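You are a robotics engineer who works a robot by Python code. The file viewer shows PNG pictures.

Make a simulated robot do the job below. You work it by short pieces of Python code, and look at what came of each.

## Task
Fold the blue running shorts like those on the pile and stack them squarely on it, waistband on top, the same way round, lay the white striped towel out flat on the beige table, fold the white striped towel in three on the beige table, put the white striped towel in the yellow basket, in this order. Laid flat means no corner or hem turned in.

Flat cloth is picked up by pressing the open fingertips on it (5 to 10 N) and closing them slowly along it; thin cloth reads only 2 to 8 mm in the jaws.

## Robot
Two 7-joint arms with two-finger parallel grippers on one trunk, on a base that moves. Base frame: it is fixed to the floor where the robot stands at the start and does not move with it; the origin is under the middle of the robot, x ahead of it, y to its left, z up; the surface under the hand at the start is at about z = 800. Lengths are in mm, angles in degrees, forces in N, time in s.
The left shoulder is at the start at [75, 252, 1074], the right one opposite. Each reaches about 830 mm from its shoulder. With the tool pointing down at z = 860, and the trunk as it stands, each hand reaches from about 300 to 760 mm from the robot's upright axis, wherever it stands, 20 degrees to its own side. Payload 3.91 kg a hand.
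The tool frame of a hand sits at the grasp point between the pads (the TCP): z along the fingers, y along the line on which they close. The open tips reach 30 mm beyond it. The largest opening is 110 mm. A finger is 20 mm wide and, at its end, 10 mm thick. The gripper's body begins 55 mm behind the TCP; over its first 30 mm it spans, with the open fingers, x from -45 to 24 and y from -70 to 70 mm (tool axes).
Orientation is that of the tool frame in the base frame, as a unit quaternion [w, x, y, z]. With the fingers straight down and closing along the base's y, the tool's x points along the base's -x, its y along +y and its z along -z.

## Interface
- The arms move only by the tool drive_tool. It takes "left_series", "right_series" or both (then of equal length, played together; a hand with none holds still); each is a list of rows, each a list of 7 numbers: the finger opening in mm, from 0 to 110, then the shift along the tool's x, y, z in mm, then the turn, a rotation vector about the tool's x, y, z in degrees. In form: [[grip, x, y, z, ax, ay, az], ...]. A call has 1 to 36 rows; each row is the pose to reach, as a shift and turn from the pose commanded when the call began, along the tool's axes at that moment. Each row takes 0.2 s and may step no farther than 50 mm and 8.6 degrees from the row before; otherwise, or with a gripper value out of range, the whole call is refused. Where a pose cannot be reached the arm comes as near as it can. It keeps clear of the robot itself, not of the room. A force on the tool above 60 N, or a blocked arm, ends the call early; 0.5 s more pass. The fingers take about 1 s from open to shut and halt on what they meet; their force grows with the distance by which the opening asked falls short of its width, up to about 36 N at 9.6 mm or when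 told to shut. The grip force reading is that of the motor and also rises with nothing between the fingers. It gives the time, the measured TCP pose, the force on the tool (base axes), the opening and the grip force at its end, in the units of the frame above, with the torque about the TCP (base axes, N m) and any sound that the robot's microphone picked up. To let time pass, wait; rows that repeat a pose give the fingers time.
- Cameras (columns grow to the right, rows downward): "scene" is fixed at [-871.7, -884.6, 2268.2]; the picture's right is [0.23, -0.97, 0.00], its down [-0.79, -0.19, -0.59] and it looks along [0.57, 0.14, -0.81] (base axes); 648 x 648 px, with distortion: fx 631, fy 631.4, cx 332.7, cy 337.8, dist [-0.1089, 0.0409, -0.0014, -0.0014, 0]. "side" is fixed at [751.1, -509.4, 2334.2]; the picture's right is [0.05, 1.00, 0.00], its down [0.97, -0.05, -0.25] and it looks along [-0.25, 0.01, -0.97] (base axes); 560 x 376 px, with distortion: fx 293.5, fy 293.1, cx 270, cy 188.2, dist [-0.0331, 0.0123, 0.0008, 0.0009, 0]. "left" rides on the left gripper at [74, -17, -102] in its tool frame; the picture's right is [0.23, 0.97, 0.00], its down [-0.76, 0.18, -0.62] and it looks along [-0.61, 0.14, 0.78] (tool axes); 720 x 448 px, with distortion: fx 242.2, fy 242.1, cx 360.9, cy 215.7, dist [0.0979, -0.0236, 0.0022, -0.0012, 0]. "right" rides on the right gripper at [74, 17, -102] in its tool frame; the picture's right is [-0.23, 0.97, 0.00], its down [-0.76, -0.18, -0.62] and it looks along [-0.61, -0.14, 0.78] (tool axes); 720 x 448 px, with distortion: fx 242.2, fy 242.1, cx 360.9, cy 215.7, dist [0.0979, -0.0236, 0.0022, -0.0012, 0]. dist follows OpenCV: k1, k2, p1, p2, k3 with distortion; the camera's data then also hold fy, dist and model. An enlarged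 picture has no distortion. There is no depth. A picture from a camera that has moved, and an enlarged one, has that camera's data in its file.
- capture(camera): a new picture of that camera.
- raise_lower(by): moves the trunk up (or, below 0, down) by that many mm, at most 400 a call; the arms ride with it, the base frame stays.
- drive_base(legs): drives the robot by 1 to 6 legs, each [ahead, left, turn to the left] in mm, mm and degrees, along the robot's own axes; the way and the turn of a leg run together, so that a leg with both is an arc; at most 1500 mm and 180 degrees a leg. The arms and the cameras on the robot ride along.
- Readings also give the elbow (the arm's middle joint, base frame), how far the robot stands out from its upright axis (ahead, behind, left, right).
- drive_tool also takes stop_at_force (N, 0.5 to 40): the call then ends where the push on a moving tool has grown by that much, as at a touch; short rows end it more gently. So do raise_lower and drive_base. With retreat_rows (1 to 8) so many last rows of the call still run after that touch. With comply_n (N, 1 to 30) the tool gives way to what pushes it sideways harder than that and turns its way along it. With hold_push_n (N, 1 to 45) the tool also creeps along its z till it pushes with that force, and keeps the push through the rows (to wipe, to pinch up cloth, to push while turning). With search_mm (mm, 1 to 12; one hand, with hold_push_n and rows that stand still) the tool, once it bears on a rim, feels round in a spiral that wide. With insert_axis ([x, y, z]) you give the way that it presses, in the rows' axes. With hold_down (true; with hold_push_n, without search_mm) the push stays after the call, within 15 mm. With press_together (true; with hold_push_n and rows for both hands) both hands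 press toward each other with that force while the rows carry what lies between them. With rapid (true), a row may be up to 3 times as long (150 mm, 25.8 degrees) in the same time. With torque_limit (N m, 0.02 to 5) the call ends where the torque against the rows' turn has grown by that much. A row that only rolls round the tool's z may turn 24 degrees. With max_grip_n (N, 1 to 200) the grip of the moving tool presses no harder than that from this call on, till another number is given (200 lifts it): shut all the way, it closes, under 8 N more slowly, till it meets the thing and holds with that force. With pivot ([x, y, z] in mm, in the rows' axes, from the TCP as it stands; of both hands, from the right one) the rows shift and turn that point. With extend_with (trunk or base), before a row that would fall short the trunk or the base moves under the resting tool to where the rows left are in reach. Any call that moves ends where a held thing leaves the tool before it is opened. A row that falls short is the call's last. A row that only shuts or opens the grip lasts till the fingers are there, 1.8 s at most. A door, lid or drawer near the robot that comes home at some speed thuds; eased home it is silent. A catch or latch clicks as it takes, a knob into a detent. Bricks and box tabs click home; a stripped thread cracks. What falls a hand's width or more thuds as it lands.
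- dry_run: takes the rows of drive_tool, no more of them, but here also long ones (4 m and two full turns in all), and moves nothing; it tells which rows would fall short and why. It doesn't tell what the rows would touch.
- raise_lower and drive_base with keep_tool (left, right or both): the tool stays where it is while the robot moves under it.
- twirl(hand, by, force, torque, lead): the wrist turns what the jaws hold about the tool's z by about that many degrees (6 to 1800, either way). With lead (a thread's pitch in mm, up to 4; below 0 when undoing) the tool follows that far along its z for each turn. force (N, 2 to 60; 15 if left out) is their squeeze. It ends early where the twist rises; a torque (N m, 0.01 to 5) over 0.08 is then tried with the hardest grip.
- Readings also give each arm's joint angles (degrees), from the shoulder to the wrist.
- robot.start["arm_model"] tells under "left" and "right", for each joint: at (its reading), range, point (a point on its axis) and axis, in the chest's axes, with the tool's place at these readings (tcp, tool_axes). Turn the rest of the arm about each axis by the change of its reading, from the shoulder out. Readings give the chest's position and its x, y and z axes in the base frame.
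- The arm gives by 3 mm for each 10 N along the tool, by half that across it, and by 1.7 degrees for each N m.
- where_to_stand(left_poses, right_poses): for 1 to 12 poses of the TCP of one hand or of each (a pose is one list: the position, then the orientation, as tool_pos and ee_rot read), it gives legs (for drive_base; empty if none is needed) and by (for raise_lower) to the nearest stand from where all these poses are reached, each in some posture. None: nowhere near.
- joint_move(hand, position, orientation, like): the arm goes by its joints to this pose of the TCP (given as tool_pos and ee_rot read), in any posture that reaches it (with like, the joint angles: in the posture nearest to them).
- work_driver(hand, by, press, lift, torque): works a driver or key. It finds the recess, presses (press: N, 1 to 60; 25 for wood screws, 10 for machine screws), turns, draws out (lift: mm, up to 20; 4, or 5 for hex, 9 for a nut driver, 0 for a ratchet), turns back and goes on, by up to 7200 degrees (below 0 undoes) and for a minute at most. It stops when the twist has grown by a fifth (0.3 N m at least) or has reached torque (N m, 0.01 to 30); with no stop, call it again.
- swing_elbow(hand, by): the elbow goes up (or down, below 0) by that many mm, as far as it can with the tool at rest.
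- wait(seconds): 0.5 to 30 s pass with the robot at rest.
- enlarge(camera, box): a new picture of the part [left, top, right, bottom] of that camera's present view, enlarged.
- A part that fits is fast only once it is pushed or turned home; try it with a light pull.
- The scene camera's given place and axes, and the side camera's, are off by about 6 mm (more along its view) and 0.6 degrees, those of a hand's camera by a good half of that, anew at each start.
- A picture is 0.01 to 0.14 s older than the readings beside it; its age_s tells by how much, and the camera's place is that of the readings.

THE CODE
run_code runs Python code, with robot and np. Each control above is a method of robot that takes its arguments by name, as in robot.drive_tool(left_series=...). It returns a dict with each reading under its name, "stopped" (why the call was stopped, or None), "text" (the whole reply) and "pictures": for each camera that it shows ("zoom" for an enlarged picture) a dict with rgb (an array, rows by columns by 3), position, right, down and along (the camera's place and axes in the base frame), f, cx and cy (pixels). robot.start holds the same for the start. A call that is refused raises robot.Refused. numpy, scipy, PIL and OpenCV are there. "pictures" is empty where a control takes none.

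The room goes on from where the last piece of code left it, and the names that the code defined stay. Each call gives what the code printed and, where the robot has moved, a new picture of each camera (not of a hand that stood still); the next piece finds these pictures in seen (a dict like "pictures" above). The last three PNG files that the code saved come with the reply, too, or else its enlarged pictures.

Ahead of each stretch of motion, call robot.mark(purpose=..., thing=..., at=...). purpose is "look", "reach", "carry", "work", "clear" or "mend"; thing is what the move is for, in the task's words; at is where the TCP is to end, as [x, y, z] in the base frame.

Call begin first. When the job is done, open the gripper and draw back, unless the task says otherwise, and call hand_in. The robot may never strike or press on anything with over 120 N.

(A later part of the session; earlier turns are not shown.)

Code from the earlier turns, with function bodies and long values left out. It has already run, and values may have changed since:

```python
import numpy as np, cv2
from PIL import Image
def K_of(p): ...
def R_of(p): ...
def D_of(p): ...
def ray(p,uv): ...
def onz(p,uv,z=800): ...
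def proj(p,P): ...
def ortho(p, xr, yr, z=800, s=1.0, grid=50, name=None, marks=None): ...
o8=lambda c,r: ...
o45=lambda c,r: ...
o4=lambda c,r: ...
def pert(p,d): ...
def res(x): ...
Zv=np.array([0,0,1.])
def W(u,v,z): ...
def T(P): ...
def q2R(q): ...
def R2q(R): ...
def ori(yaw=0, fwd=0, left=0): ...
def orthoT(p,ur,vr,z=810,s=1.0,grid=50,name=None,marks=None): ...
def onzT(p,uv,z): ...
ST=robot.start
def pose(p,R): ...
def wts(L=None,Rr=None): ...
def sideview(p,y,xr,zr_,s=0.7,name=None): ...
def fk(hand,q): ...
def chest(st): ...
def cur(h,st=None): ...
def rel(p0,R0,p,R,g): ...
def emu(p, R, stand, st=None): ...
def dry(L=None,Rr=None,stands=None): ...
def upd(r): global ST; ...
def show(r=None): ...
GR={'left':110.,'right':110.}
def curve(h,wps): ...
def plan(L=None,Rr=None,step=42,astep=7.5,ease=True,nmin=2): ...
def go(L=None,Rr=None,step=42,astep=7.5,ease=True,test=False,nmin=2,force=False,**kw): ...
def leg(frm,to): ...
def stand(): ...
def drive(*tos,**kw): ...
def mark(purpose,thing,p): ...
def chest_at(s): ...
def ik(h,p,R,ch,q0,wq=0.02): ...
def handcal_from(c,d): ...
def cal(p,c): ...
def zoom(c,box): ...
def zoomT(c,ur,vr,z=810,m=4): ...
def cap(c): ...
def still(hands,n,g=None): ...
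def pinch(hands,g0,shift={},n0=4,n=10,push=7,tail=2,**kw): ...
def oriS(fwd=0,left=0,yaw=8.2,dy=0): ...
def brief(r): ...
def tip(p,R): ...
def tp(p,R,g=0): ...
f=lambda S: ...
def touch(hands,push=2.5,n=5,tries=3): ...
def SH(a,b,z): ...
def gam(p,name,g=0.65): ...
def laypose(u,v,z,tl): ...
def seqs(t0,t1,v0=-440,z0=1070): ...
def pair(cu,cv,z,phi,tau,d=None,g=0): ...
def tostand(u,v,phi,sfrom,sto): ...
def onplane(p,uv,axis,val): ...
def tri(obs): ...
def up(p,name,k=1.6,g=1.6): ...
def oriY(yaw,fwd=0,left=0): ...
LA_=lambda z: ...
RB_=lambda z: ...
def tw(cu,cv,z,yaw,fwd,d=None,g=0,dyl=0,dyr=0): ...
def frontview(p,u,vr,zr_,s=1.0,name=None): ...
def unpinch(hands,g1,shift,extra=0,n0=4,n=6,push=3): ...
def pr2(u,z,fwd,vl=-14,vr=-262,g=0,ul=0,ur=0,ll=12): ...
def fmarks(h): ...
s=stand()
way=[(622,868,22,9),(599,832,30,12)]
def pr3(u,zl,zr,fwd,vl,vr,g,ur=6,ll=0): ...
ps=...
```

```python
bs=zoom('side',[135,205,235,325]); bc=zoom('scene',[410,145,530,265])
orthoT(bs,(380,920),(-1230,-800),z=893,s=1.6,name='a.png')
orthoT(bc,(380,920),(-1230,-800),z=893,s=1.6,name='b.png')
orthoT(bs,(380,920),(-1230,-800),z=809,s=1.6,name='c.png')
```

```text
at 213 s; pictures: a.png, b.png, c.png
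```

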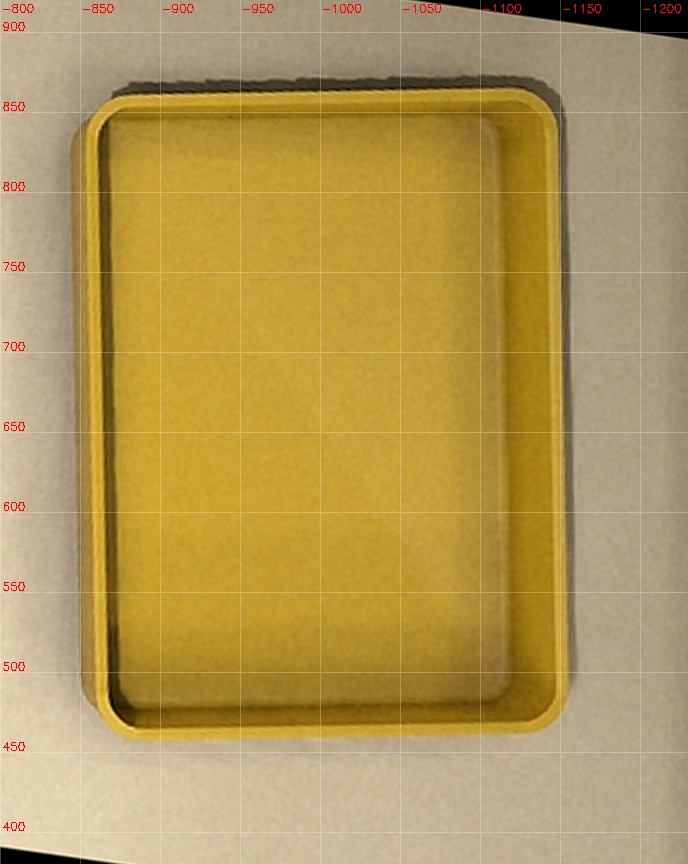

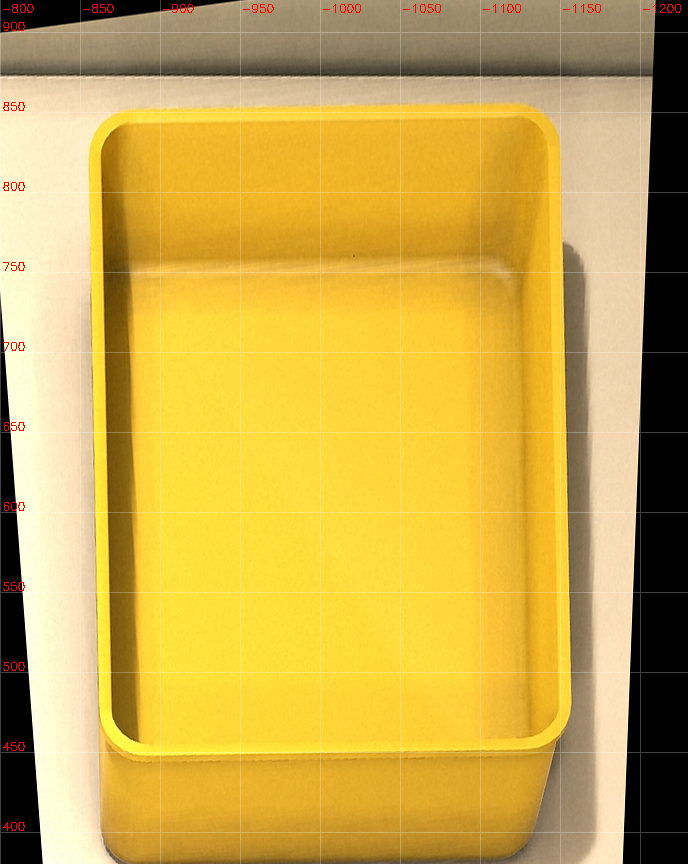

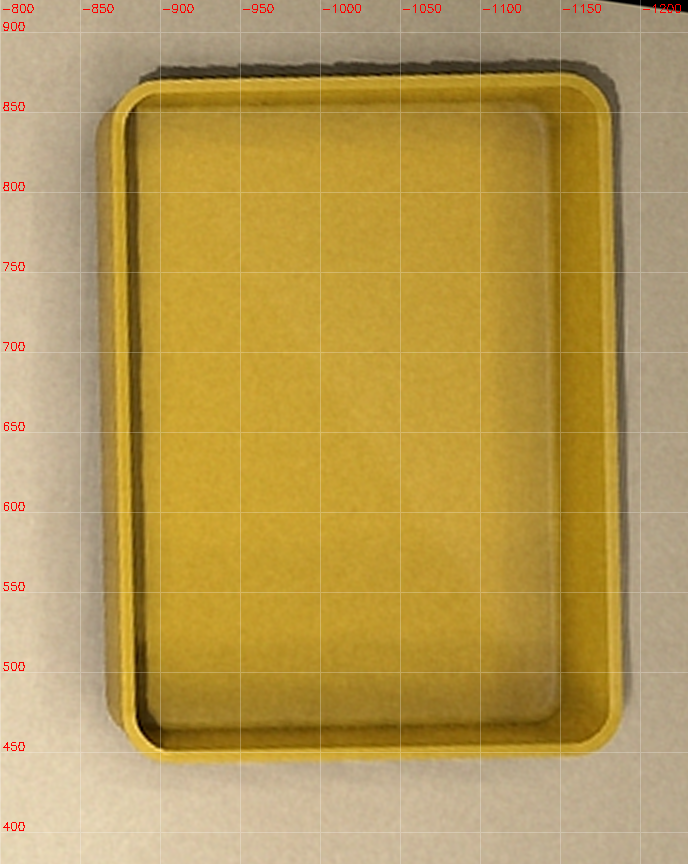

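```python
pl,Rl=cur('left'); pr,Rr_=cur('right')
mark('clear','white striped towel',W(618,-20,965))
r=go(L=[(pl+W(-4,0,25),Rl,66),(W(560,-25,935),ori(135),55),(W(618,-20,965),ori(180),46)],Rr=[(pr+W(-4,0,25),Rr_,66),(W(566,-240,935),ori(135),55),(W(626,-244,965),ori(180),46)],step=30)
r=upd(robot.wait(seconds=2))
orthoT(cap('left'),(480,760),(-330,70),z=812,s=2,grid=20,name='b.png')
orthoT(cap('right'),(480,760),(-330,70),z=814,s=2,grid=20,name='c.png')
DP=178
def pk(cu,cv,z,phi,g=0,d=None):
    d=d or DP; a=np.radians(phi-90); e=np.array([np.cos(a),np.sin(a)]); R=ori(phi)
    return tp(W(cu+e[0]*d/2,cv+e[1]*d/2,z),R,g),tp(W(cu-e[0]*d/2,cv-e[1]*d/2,z),R,g)
for sE in[(92,-780,-27),(92,-810,-25),(92,-760,-32),(92,-800,-32)]:
    ps=[pk(*tostand(640,-985,0,sE,stand())[:2],960,150),pk(640,-985,960,91),pk(640,-985,812,91),pk(640,-985,812,91,d=226),pk(630,-985,960,91,d=226)]
    print(sE,brief(dry(f([p[0] for p in ps]),f([p[1] for p in ps]),[stand()]+[sE]*4)))
```

```text
t 217.0 stopped None | base uv [  67.9 -140.6] hd 0.3 chest 1084.3 [0.8485, 0.0811, -0.523]
  left tcp [618.3 -20.2 965.3] z-ax [-0.0, -0.01, -1.0] y-ax [-0.01, -1.0, 0.01] open 47.2 gf 0.1 F [-0.3  0.  -0.4] elb [ 446.  235. 1132.] q [132.0, 26.0, -92.0, 88.0, -80.0, 93.0, 61.0]
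  right tcp [ 627.6 -244.2  964.2] z-ax [-0.01, 0.0, -1.0] y-ax [0.0, -1.0, -0.0] open 44.9 gf 0.1 F [-0.1 -1.2 -0.4] elb [ 460. -495. 1092.] q [124.0, 24.0, -79.0, 85.0, 91.0, -102.0, -118.0]
  txt: ["left joints allow a turn about the tool's z of: [230.0, -110.0]", "right joints allow a turn about the tool's z of: [290.0, -50.0]", 'stops so far: 2']
(92, -780, -27) OK
(92, -810, -25) OK
(92, -760, -32) OK
(92, -800, -32) OK
at 219 s; pictures: scene, right, left, side, b.png, c.png
```

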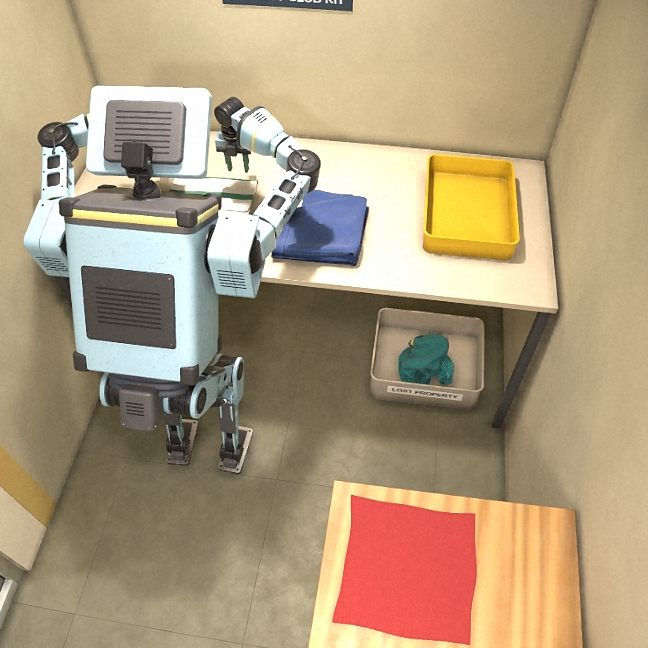

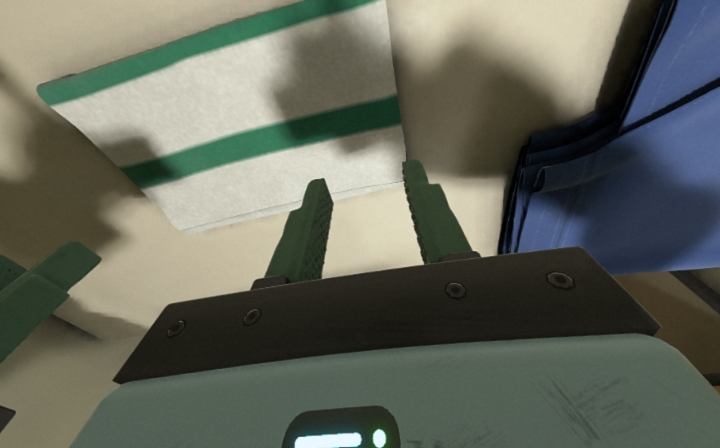

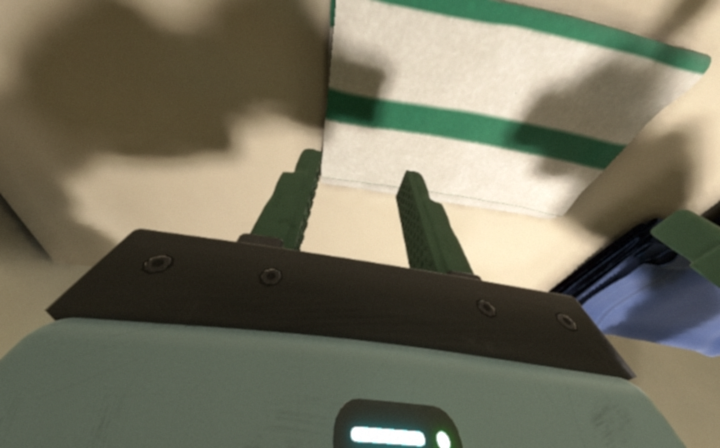

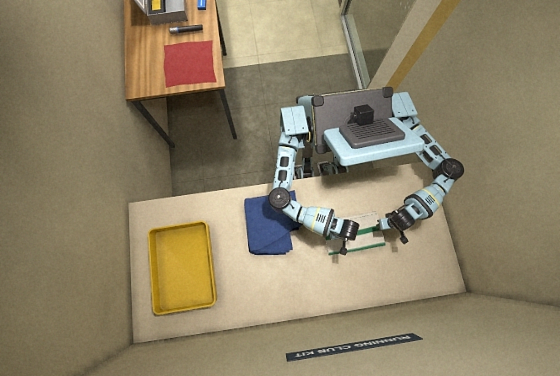

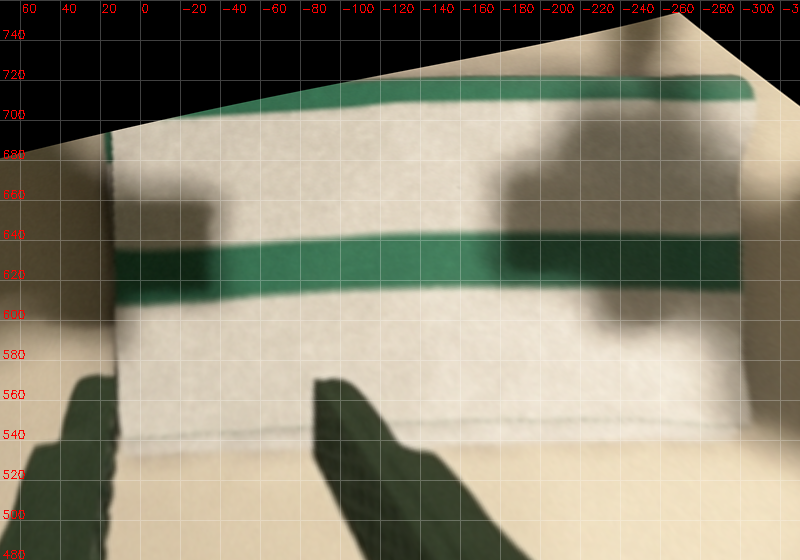

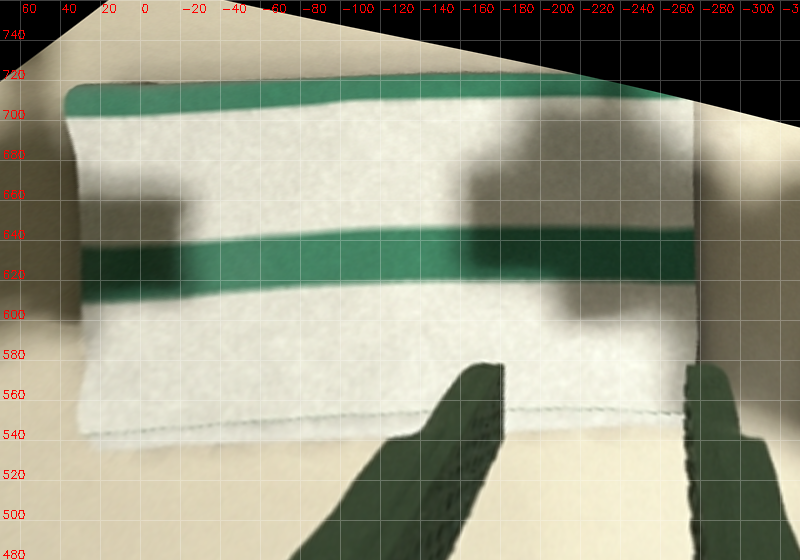

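```python
Lg=tp(W(622,-25,822),ori(181),48); Rg=tp(W(634,-240,824),ori(181),48)
mark('reach','white striped towel',Lg[0]-12*Zv)
r=go(L=[Lg],Rr=[Rg],step=28)
r=pinch(['left','right'],48,{'left':0.92,'right':-0.92},n0=8,n=7,push=8,tail=2)
gam(zoom('right',[160,0,560,280]),'b.png',0.9); gam(zoom('left',[160,0,560,280]),'c.png',0.9)
orthoT(zoomT('side',(280,950),(-400,150)),(400,920),(-400,150),z=812,s=1.5,name='a.png')
```

```text
t 220.7 stopped None | base uv [  67.9 -140.6] hd 0.3 chest 1084.0 [0.8483, 0.0811, -0.5232]
  left tcp [621.7 -24.9 852. ] z-ax [-0.0, 0.0, -1.0] y-ax [0.02, -1.0, -0.0] open 47.2 gf 0.0 F [-0.  -0.1 -0.4] elb [ 454.  231. 1075.] q [122.0, 25.0, -97.0, 88.0, -89.0, 84.0, 63.0]
  right tcp [ 633.7 -240.8  854.2] z-ax [0.0, 0.0, -1.0] y-ax [0.01, -1.0, -0.0] open 47.9 gf 0.1 F [ 0.4 -0.5 -0.5] elb [ 458. -495. 1037.] q [114.0, 24.0, -84.0, 84.0, 83.0, -92.0, -120.0]
  txt: ["left joints allow a turn about the tool's z of: [230.0, -110.0]", "right joints allow a turn about the tool's z of: [300.0, -50.0]", 'stops so far: 2']
t 224.5 stopped None | base uv [  67.9 -140.6] hd 0.3 chest 1084.1 [0.8489, 0.0812, -0.5223]
  left tcp [622.4 -44.  840.3] z-ax [0.0, 0.0, -1.0] y-ax [0.02, -1.0, -0.0] open 12.2 gf 34.0 F [-0.5  2.4  9.3] elb [ 459.  214. 1067.] q [121.0, 22.0, -97.0, 86.0, -90.0, 83.0, 65.0]
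  right tcp [ 632.9 -220.9  842.5] z-ax [0.01, -0.0, -1.0] y-ax [0.01, -1.0, 0.0] open 10.9 gf 36.2 F [ 0.1 -3.4  7.6] elb [ 462. -478. 1030.] q [113.0, 21.0, -85.0, 83.0, 82.0, -91.0, -119.0]
  txt: ["left joints allow a turn about the tool's z of: [230.0, -100.0]", "right joints allow a turn about the tool's z of: [300.0, -50.0]", 'stops so far: 2']
at 225 s; pictures: scene, right, left, side, b.png, c.png, a.png
```

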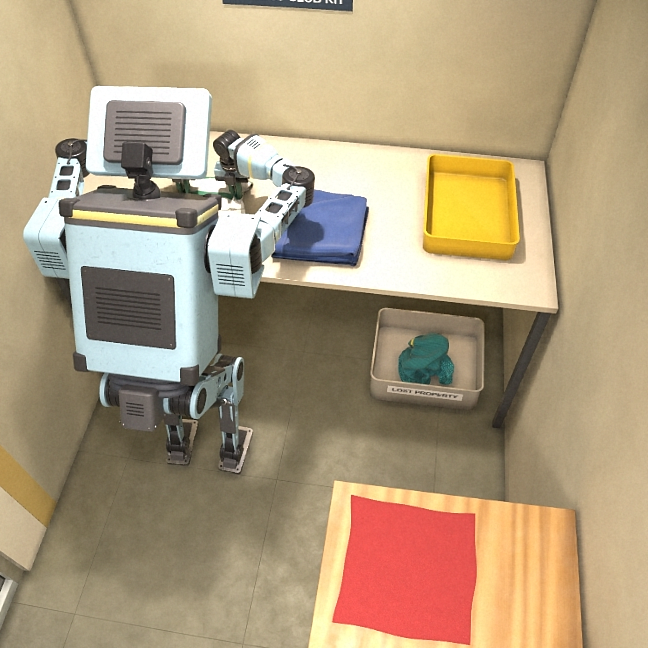

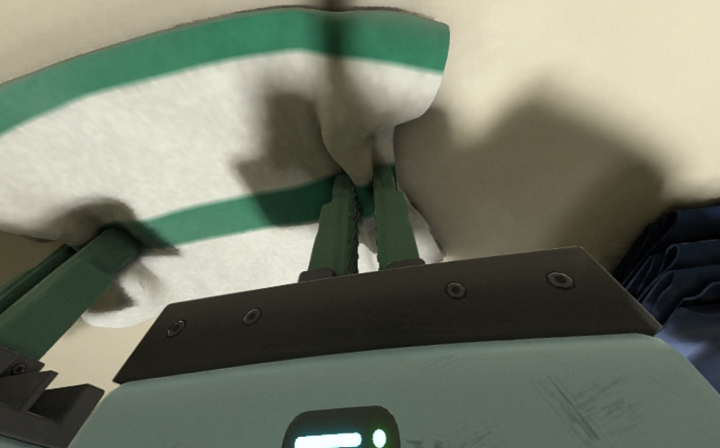

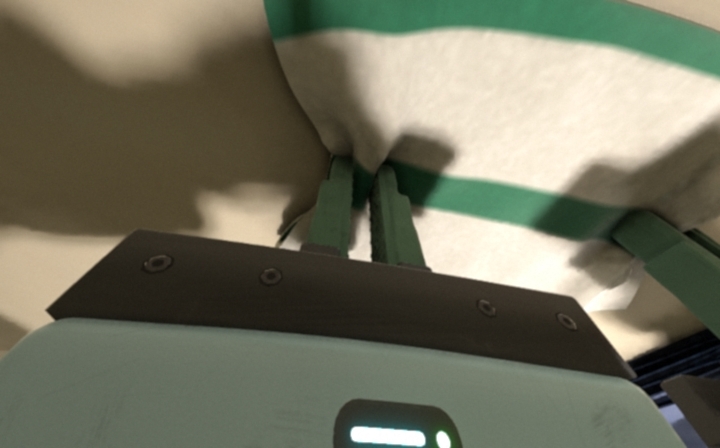

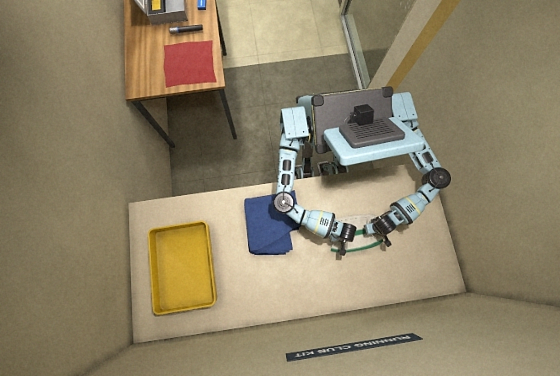

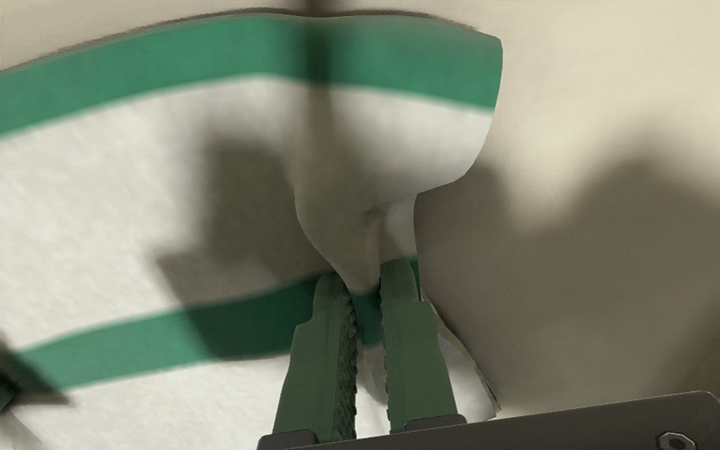

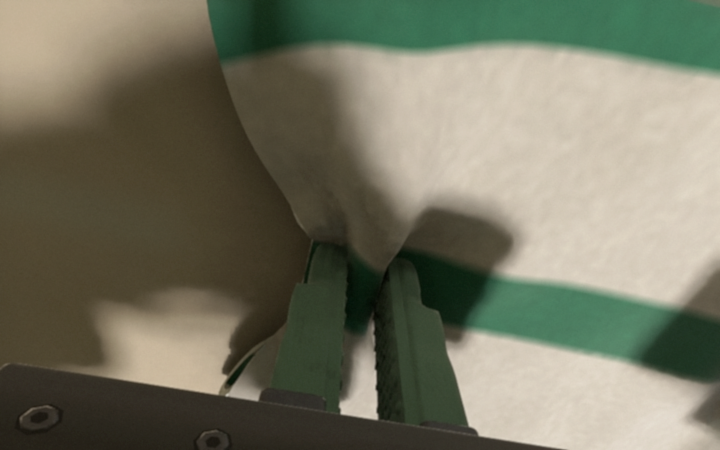

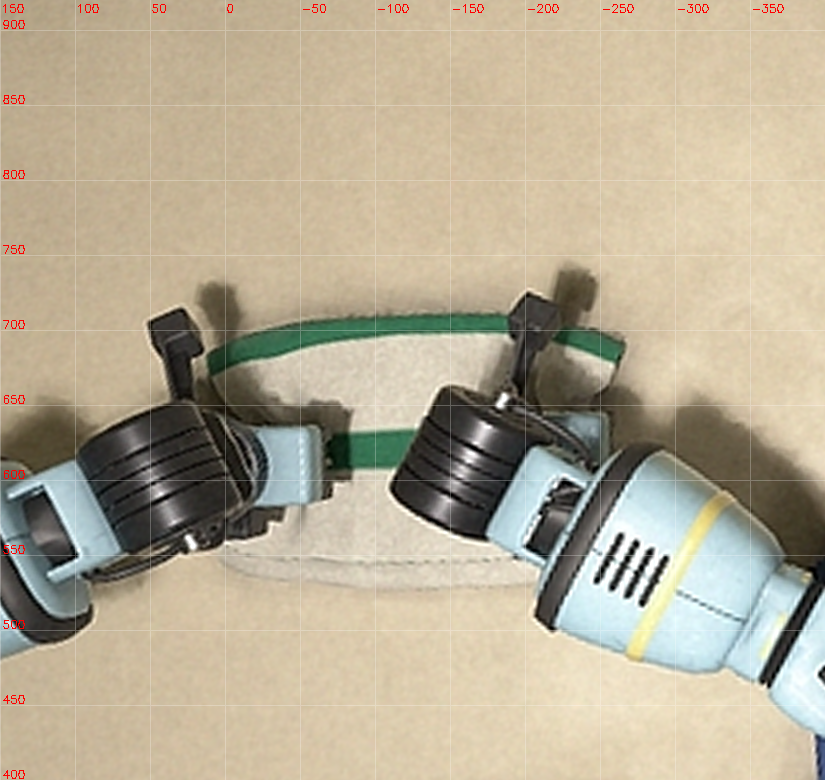

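```python
pl=T(cur('left')[0]); pr=T(cur('right')[0]); DP=float(np.linalg.norm((pl-pr)[:2])); c0=(pl+pr)/2; ph0=90+np.degrees(np.arctan2(pl[1]-pr[1],pl[0]-pr[0])); print(DP,c0,ph0)
sE=(90,-780,-28)
cu,cv,ph=tostand(642,-990,91,sE,stand()); print(cu,cv,ph)
ps=[pk(c0[0],c0[1],880,ph0-1)]+[pk(c0[0]+(cu-c0[0])*t,c0[1]+(cv-c0[1])*t,z,ph0+(ph-ph0)*t) for t,z in((0.1,940),(0.4,970),(0.7,975),(1,975))]
mark('carry','white striped towel',pk(642,-990,975,91)[0][0])
r=go(L=[p[0] for p in ps],Rr=[p[1] for p in ps],step=24,astep=5.5)
gam(zoom('scene',[130,120,300,260]),'a.png',1.3); gam(zoom('side',[290,190,420,290]),'b.png',1)
e=T(ST['right_elbow']); print('right elbow at the basket',tostand(e[0],e[1],0,stand(),sE))
```

```text
177.22282584362546 [ 627.7 -132.5  841.4] 183.4150486005744
653.4341626221268 -63.29714504446315 119.35
t 228.8 stopped None | base uv [  67.8 -140.6] hd 0.3 chest 1084.6 [0.8487, 0.0811, -0.5227]
  left tcp [ 730.9  -20.4 1000.2] z-ax [-0.0, -0.0, -1.0] y-ax [-0.87, -0.49, 0.0] open 10.9 gf 29.3 F [-0.4 -0.1 -0.7] elb [ 468.  132. 1136.] q [132.0, 8.0, -88.0, 43.0, -85.0, 100.0, -25.0]
  right tcp [ 577.4 -106.8 1000.9] z-ax [-0.01, 0.0, -1.0] y-ax [-0.87, -0.49, 0.0] open 8.2 gf 29.3 F [ 0.2 -0.6 -0.9] elb [ 471. -391. 1135.] q [131.0, 5.0, -83.0, 79.0, 98.0, -100.0, -45.0]
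  txt: ["left joints allow a turn about the tool's z of: [140.0, -200.0]", "right joints allow a turn about the tool's z of: [220.0, -120.0]", 'stops so far: 2']
right elbow at the basket (np.float64(326.14537993199957), np.float64(-1191.6605999324827), np.float64(-28.35))
at 229 s; pictures: scene, right, left, side, a.png, b.png
```

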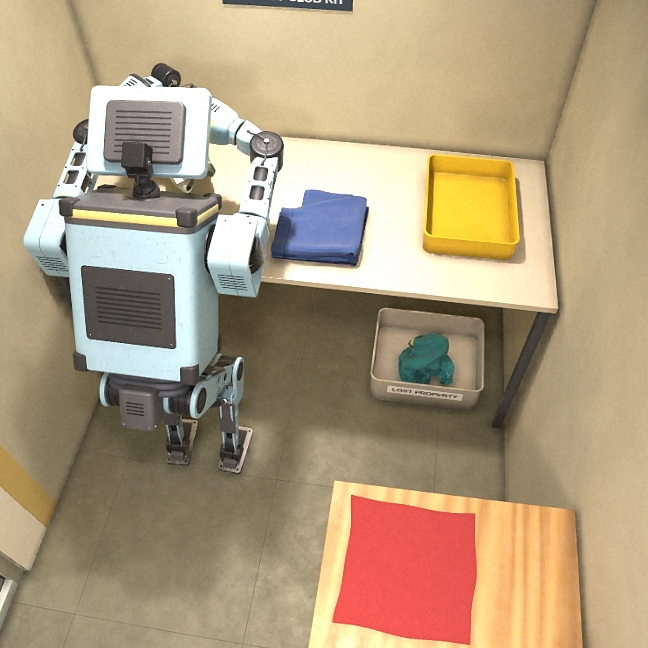

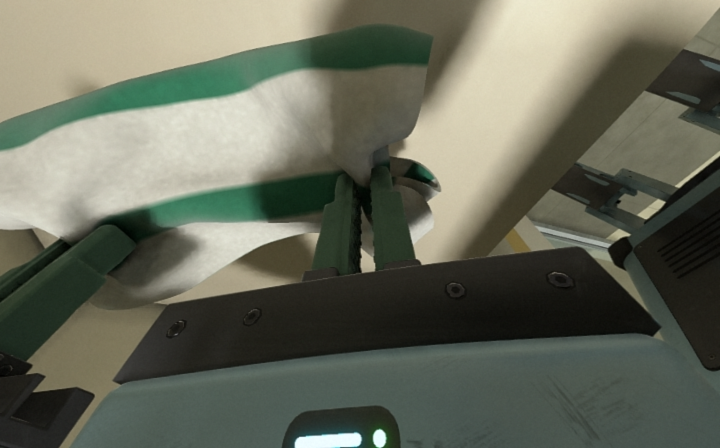

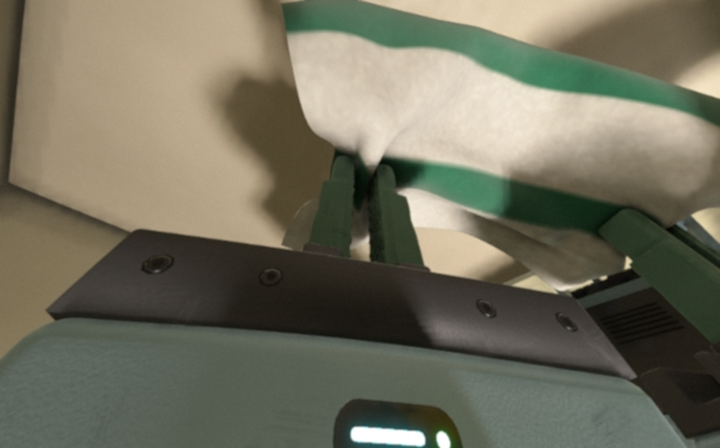

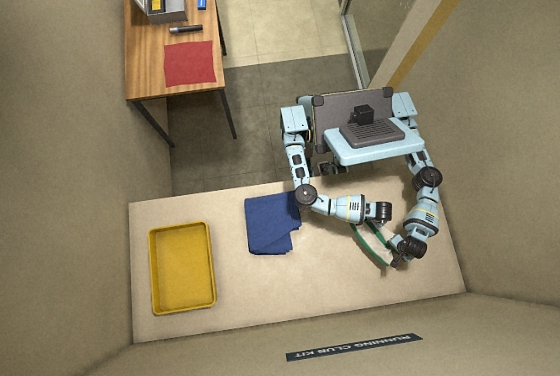

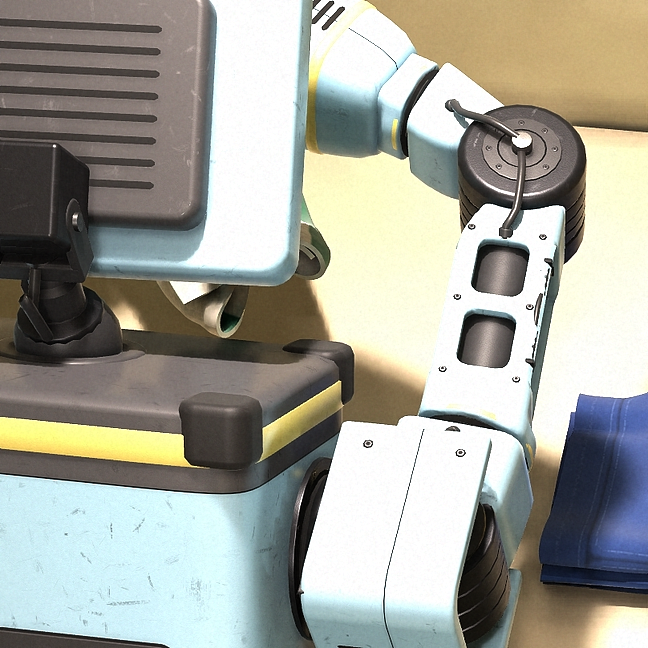

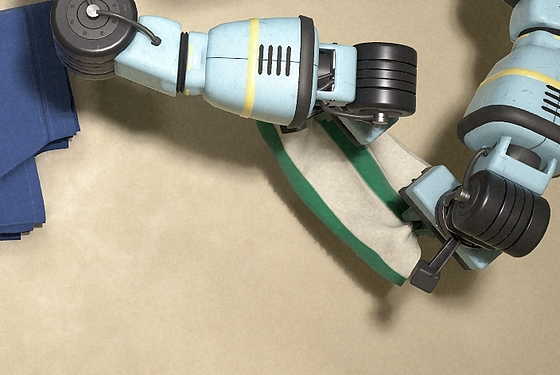

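```python
pR=cap('right'); pL=cap('left'); sc2=zoom('scene',[150,160,230,215]); gam(sc2,'a.png',1.3)
sd2=zoom('side',[335,205,415,280]); gam(sd2,'b.png',1)
sc1=zoom('scene',[130,120,300,260])
def loc(X):
    c=T((cur('left')[0]+cur('right')[0])/2)-np.array([0,0,30]); a=np.radians(ph-90); d=X-c
    return np.array([d[0]*np.cos(a)+d[1]*np.sin(a),-d[0]*np.sin(a)+d[1]*np.cos(a),d[2]]).round()
for k,o in {'crease1 near end':[(pR,(436,186)),(sc1,(224,332))],'green near end':[(pR,(431,36)),(sc1,(312,275))],'green far end':[(pL,(282,4)),(zoom('side',[290,190,420,290]),(403,286))]}.items():
    X,e=tri(o); print(k,loc(X),e)
gam(zoom('right',[60,120,480,330]),'c.png',0.9)
```

```text
crease1 near end [-139.   36.  -45.] [3.9, 3.9]
green near end [-131.  -57.  -20.] [5.6, 5.6]
green far end [127. -69.  25.] [1.5, 1.5]
at 229 s; pictures: a.png, b.png, c.png
```

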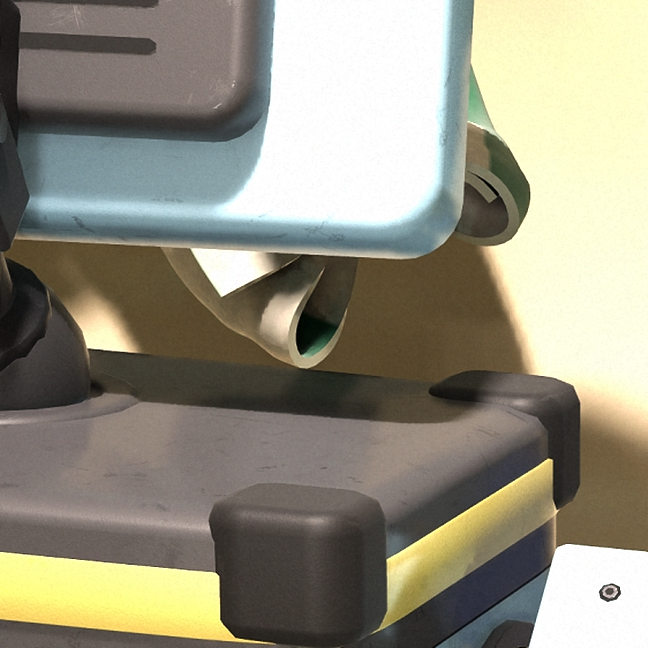

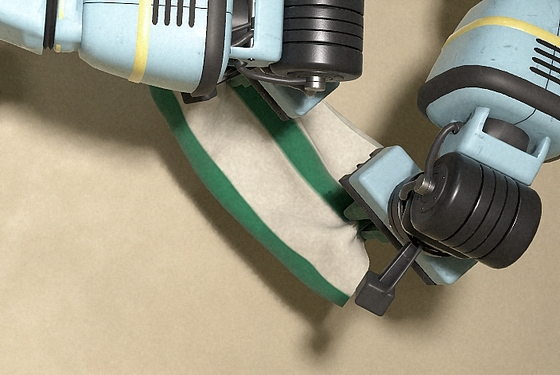

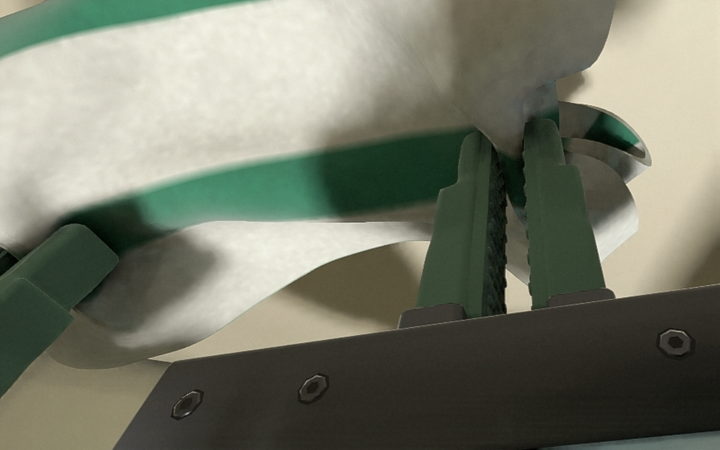

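```python
show()
print(stand(), GR)
```

```text
t 228.8 stopped None | base uv [  67.8 -140.6] hd 0.3 chest 1084.6 [0.8487, 0.0811, -0.5227]
  left tcp [ 730.9  -20.4 1000.2] z-ax [-0.0, -0.0, -1.0] y-ax [-0.87, -0.49, 0.0] open 10.9 gf 29.3 F [-0.4 -0.1 -0.7] elb [ 468.  132. 1136.] q [132.0, 8.0, -88.0, 43.0, -85.0, 100.0, -25.0]
  right tcp [ 577.4 -106.8 1000.9] z-ax [-0.01, 0.0, -1.0] y-ax [-0.87, -0.49, 0.0] open 8.2 gf 29.3 F [ 0.2 -0.6 -0.9] elb [ 471. -391. 1135.] q [131.0, 5.0, -83.0, 79.0, 98.0, -100.0, -45.0]
  txt: ["left joints allow a turn about the tool's z of: [140.0, -200.0]", "right joints allow a turn about the tool's z of: [220.0, -120.0]", 'stops so far: 2']
(np.float64(67.81979959983957), np.float64(-140.5954294500273), np.float64(0.34999999999999964)) {'left': 0.0, 'right': 0.0}
at 229 s; pictures: none, as the robot has not moved
```

```python
p=cap('side'); gam(p,'side_now.png',0.9)
p=cap('scene'); gam(p,'scene_now.png',0.9)
```

```text
at 229 s; pictures: side_now.png, scene_now.png
```

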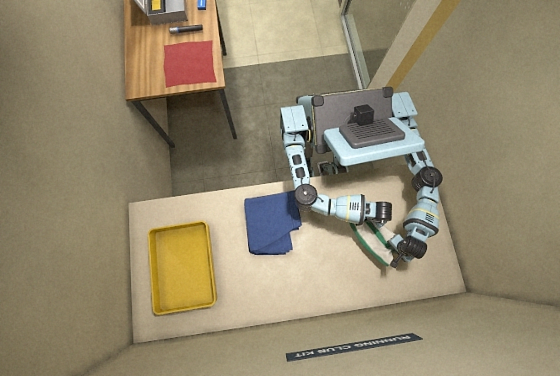

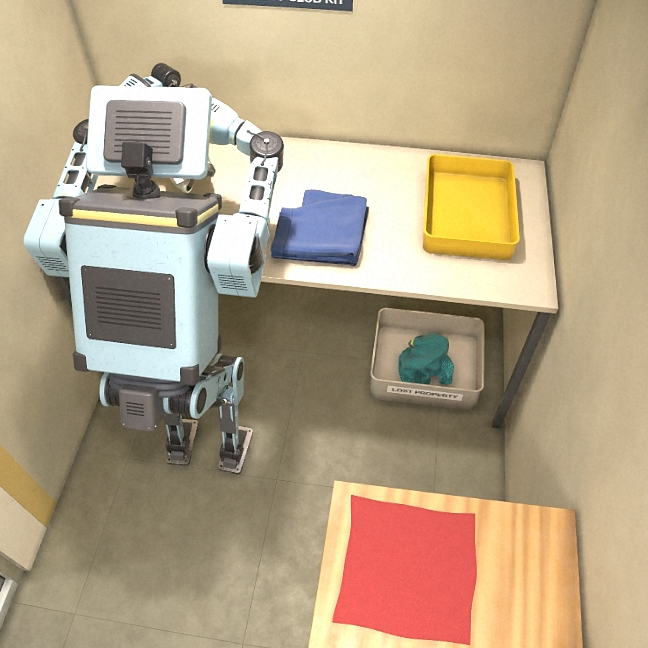

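```python
z=zoom('side',[320,185,440,285]); gam(z,'z1.png',0.9)
a=cap('left'); b=cap('right')
Image.fromarray(np.vstack([a['rgb'],b['rgb']])).save('hands.png')
print({k:v for k,v in ST.items() if k not in('pictures','text')})
```

```text
{'stopped': None, 't': 228.8, 'left_tool_pos': [729.7, 46.6, 1000.2], 'left_ee_rot': [0.002, 0.885, -0.466, -0.001], 'left_force': [-0.4, -0.1, -0.7], 'left_moment': [0.02, -0.02, 0.19], 'left_opening': 10.9, 'left_gripper_force': 29.3, 'left_joint angles': [132.0, 8.0, -88.2, 43.2, -85.0, 99.9, -25.2], 'left_elbow': [454.0, 173.9, 1136.0], 'right_tool_pos': [584.7, -53.5, 1000.9], 'right_ee_rot': [0.0, 0.886, -0.463, -0.003], 'right_force': [0.3, -0.6, -0.9], 'right_moment': [0.09, 0.02, 0.15], 'right_opening': 8.2, 'right_gripper_force': 29.3, 'right_joint angles': [131.3, 5.4, -82.8, 78.7, 98.4, -99.8, -44.6], 'right_elbow': [504.9, -346.0, 1135.1], "left joints allow a turn about the tool's z of": [140.0, -200.0], "right joints allow a turn about the tool's z of": [220.0, -120.0], 'trunk travel left (down, up)': [-338.0, 177.0], 'robot x, y, heading': [80.4, -133.8, 5.6], 'stands out': [740.0, 310.0, 340.0, 320.0], 'chest position': [136.4, -126.5, 1084.6], 'chest axes': [[0.8487, 0.0811, -0.5227], [-0.0952, 0.9955, 0.0], [0.5203, 0.0498, 0.8525]], 'stops so far': 2}
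at 229 s; pictures: z1.png, hands.png
```

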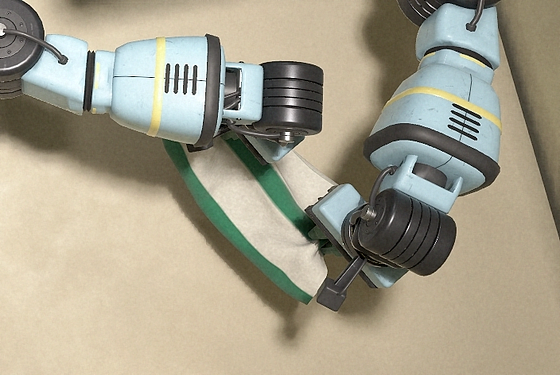

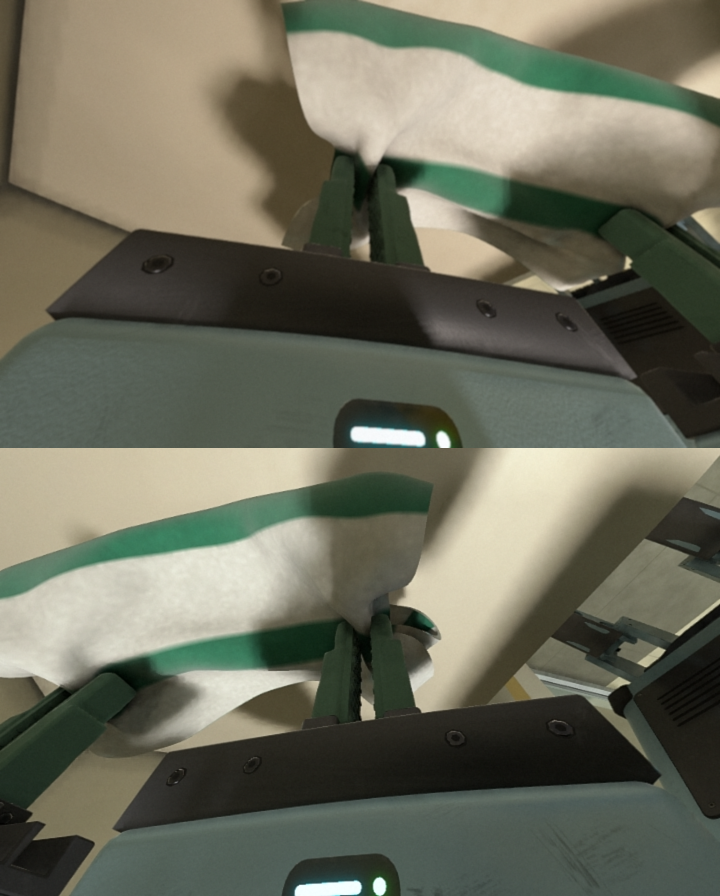

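```python
ps=cap('scene'); pd=cap('side')
try:
    print('wood corner',T(tri([ps,pd],[(335,482),(225,86)])[0] if isinstance(tri([ps,pd],[(335,482),(225,86)]),tuple) else tri([ps,pd],[(335,482),(225,86)])))
except Exception as e: print('err',e)
for sE in [(90,-780,-28),(90,-760,-28),(90,-790,-28)]:
    seq=[pk(640,-945,1000,91),pk(640,-945,890,91),pk(640,-975,840,91),pk(640,-1000,815,91),pk(640,-1000,815,91,d=226),pk(640,-1000,960,91,d=226)]
    r=dry(f([s[0] for s in seq]),f([s[1] for s in seq]),[sE]*len(seq)); print(sE,brief(r))
```

```text
err tri() takes 1 positional argument but 2 were given
(90, -780, -28) OK
(90, -760, -28) [('left', 'row 6 ', 'row 6: the arm is stretched; short by 45.0 mm and 0.0 degrees')]
(90, -790, -28) OK
at 229 s; pictures: scene, side
```

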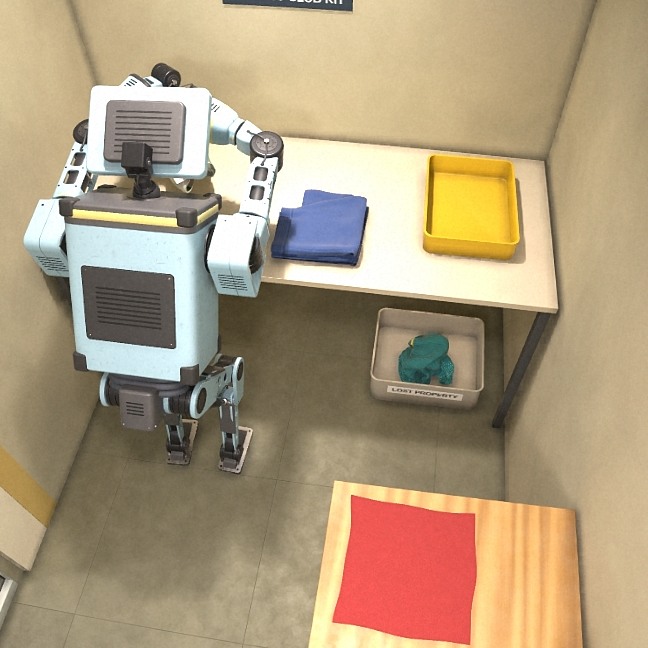

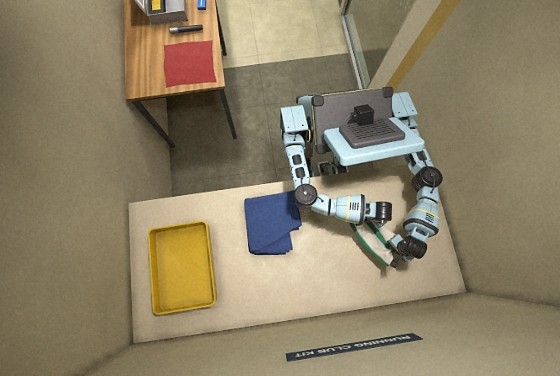

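```python
print('wood corner',tri([(ps,(335,482)),(pd,(225,86))]))
print('wood corner2',tri([(ps,(575,510)),(pd,(126,101))]))
print('beige near right',tri([(ps,(557,309)),(pd,(129,203))]))
print('beige far right',tri([(ps,(545,161)),(pd,(133,343))]))
```

```text
wood corner (array([-338.3, -701.5,  801.4]), [2.3, 2.3])
wood corner2 (array([ -331.5, -1294.6,   795.1]), [1.8, 1.8])
beige near right (array([  293.8, -1284.2,   802.2]), [0.2, 0.2])
beige far right (array([  988.4, -1286.8,   804.8]), [1.1, 1.1])
at 229 s; pictures: none, as the robot has not moved
```

```python
sE=(90,-785,-28)
cu,cv,ph2=tostand(640,-950,91,sE,stand()); print(cu,cv,ph2)
a,b=pk(cu,cv,1005,ph2)
mark('carry','white striped towel',W(640,-950,1035))
go(L=[a],Rr=[b],step=25)
drive((72,-480,-28),sE)
```

```text
630.2059179886103 -24.634859239237016 119.35
t 230.4 stopped None | base uv [  67.9 -140.7] hd 0.3 chest 1084.6 [0.8486, 0.0811, -0.5228]
  left tcp [ 708.1   19.  1034.8] z-ax [-0.0, -0.0, -1.0] y-ax [-0.87, -0.49, 0.0] open 10.9 gf 28.9 F [ 0.1 -0.2 -0.5] elb [ 458.  184. 1152.] q [135.0, 17.0, -87.0, 55.0, -83.0, 103.0, -22.0]
  right tcp [ 552.6  -67.7 1035. ] z-ax [-0.01, -0.0, -1.0] y-ax [-0.87, -0.49, 0.01] open 8.2 gf 29.5 F [ 0.4 -0.8 -1.1] elb [ 464. -354. 1153.] q [134.0, -1.0, -80.0, 75.0, 101.0, -102.0, -41.0]
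  txt: ["left joints allow a turn about the tool's z of: [150.0, -190.0]", "right joints allow a turn about the tool's z of: [220.0, -130.0]", 'stops so far: 2']
legs [[86.0, -332.0, -28.0], [159.0, -261.0, 0.0]]
t 236.5 stopped None | base uv [  92.1 -785.1] hd -27.4 chest 1084.8 [0.7899, -0.3215, -0.5223]
  left tcp [ 737.  -940.3 1035.1] z-ax [-0.0, 0.0, -1.0] y-ax [-1.0, -0.03, 0.0] open 10.6 gf 28.2 F [-0.2  0.3 -0.5] elb [ 592. -679. 1152.] q [135.0, 17.0, -87.0, 55.0, -83.0, 103.0, -22.0]
  right tcp [ 559.2 -945.6 1034.8] z-ax [-0.01, 0.0, -1.0] y-ax [-1.0, -0.03, 0.01] open 8.2 gf 28.3 F [ 0.3 -0.2 -0.8] elb [  348. -1160.  1153.] q [134.0, -1.0, -80.0, 75.0, 101.0, -102.0, -41.0]
  txt: ['stops so far: 2']
at 237 s; pictures: scene, right, left, side
```

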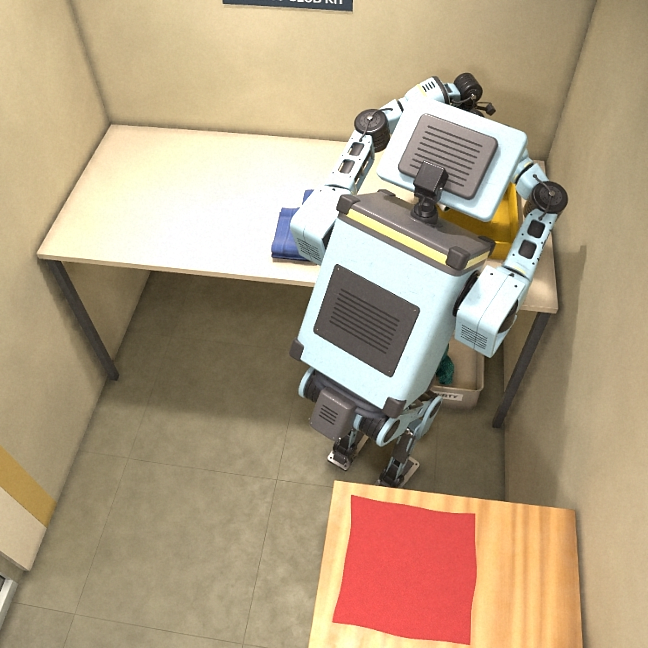

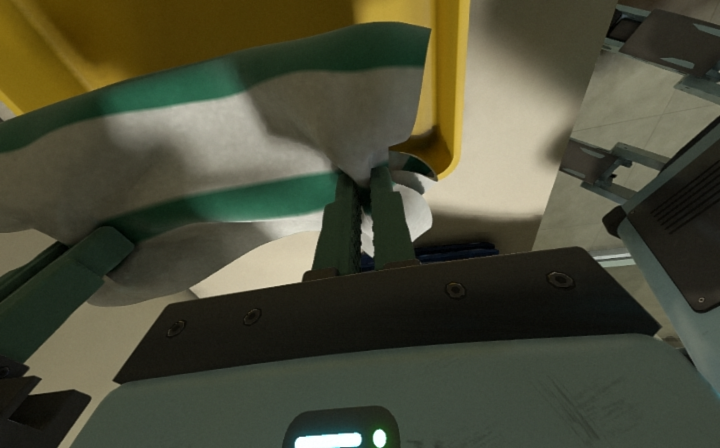

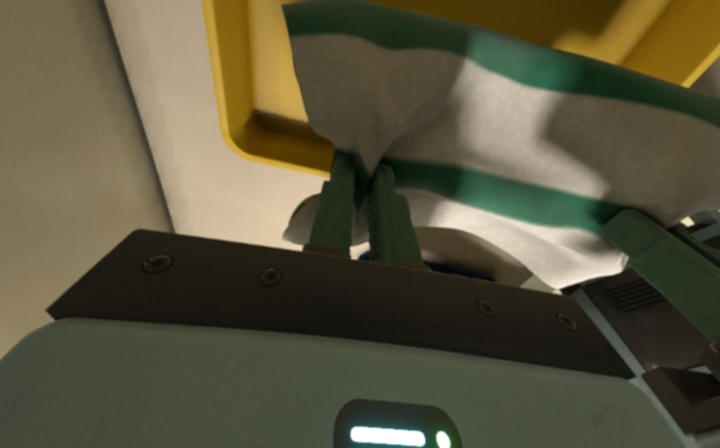

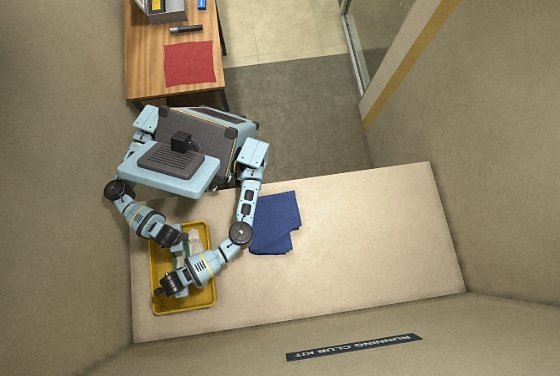

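```python
pl=cap('left'); pr=cap('right')
def onz(p,uv,z):
    d=T(ray(p,[uv]))[0]; o=T(p['position']); return (o+d*(z-o[2])/d[2]).round(0)
for uv in [(203,0),(215,100),(224,142),(240,157),(300,168),(330,172)]: print('L rim',uv,onz(pl,uv,881))
for uv in [(470,0),(465,100),(461,160),(452,176),(438,180)]: print('R rim',uv,onz(pr,uv,881))
print('L floor corner',onz(pl,(254,110),805),'R floor corner',onz(pr,(432,135),805))
z=zoom('side',[135,205,235,325]); gam(z,'z1.png',0.9)
for cu in (655,650,645):
    seq=[pk(cu,-950,900,91),pk(cu,-975,840,91),pk(cu,-1005,815,91),pk(cu,-1005,815,91,d=226),pk(cu,-1005,900,91,d=226),pk(cu,-1005,960,91,d=226)]
    r=dry(f([s[0] for s in seq]),f([s[1] for s in seq])); print(cu,brief(r))
```

```text
L rim (203, 0) [ 870. -988.  881.]
L rim (215, 100) [ 871. -918.  881.]
L rim (224, 142) [ 867. -877.  881.]
L rim (240, 157) [ 852. -864.  881.]
L rim (300, 168) [ 788. -867.  881.]
L rim (330, 172) [ 754. -871.  881.]
R rim (470, 0) [  467. -1016.   881.]
R rim (465, 100) [ 465. -946.  881.]
R rim (461, 160) [ 465. -884.  881.]
R rim (452, 176) [ 474. -866.  881.]
R rim (438, 180) [ 489. -864.  881.]
L floor corner [ 861. -890.  805.] R floor corner [ 480. -888.  805.]
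655 [('left', 'row 6 ', 'row 6: the arm is stretched; short by 20.0 mm and 0.0 degrees')]
650 OK
645 OK
at 237 s; pictures: scene, side, z1.png
```

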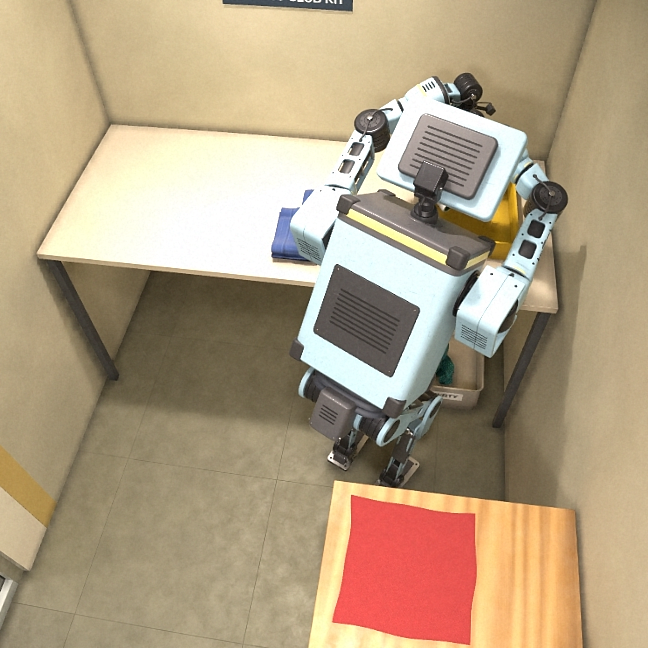

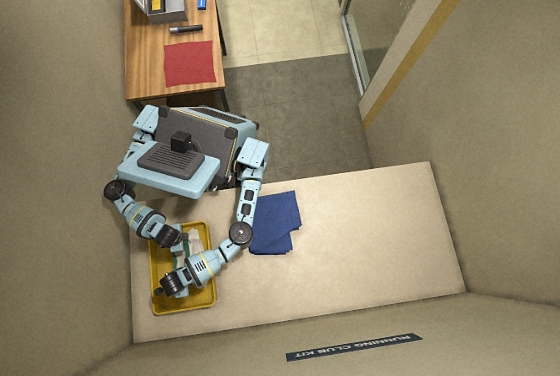

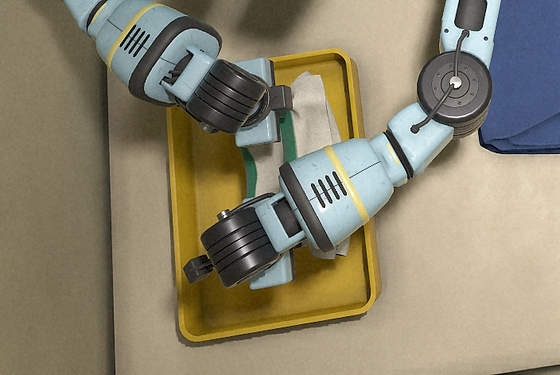

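```python
z2=zoom('side',[175,220,215,290]); gam(z2,'z2.png',0.8)
zl=zoom('left',[260,160,660,310]); gam(zl,'zl.png',0.6)
zr=zoom('right',[60,130,460,330]); gam(zr,'zr.png',0.6)
print(z2['rgb'].shape,zl['rgb'].shape,zr['rgb'].shape)
```

```text
(375, 560, 3) (450, 720, 3) (450, 720, 3)
at 237 s; pictures: z2.png, zl.png, zr.png
```

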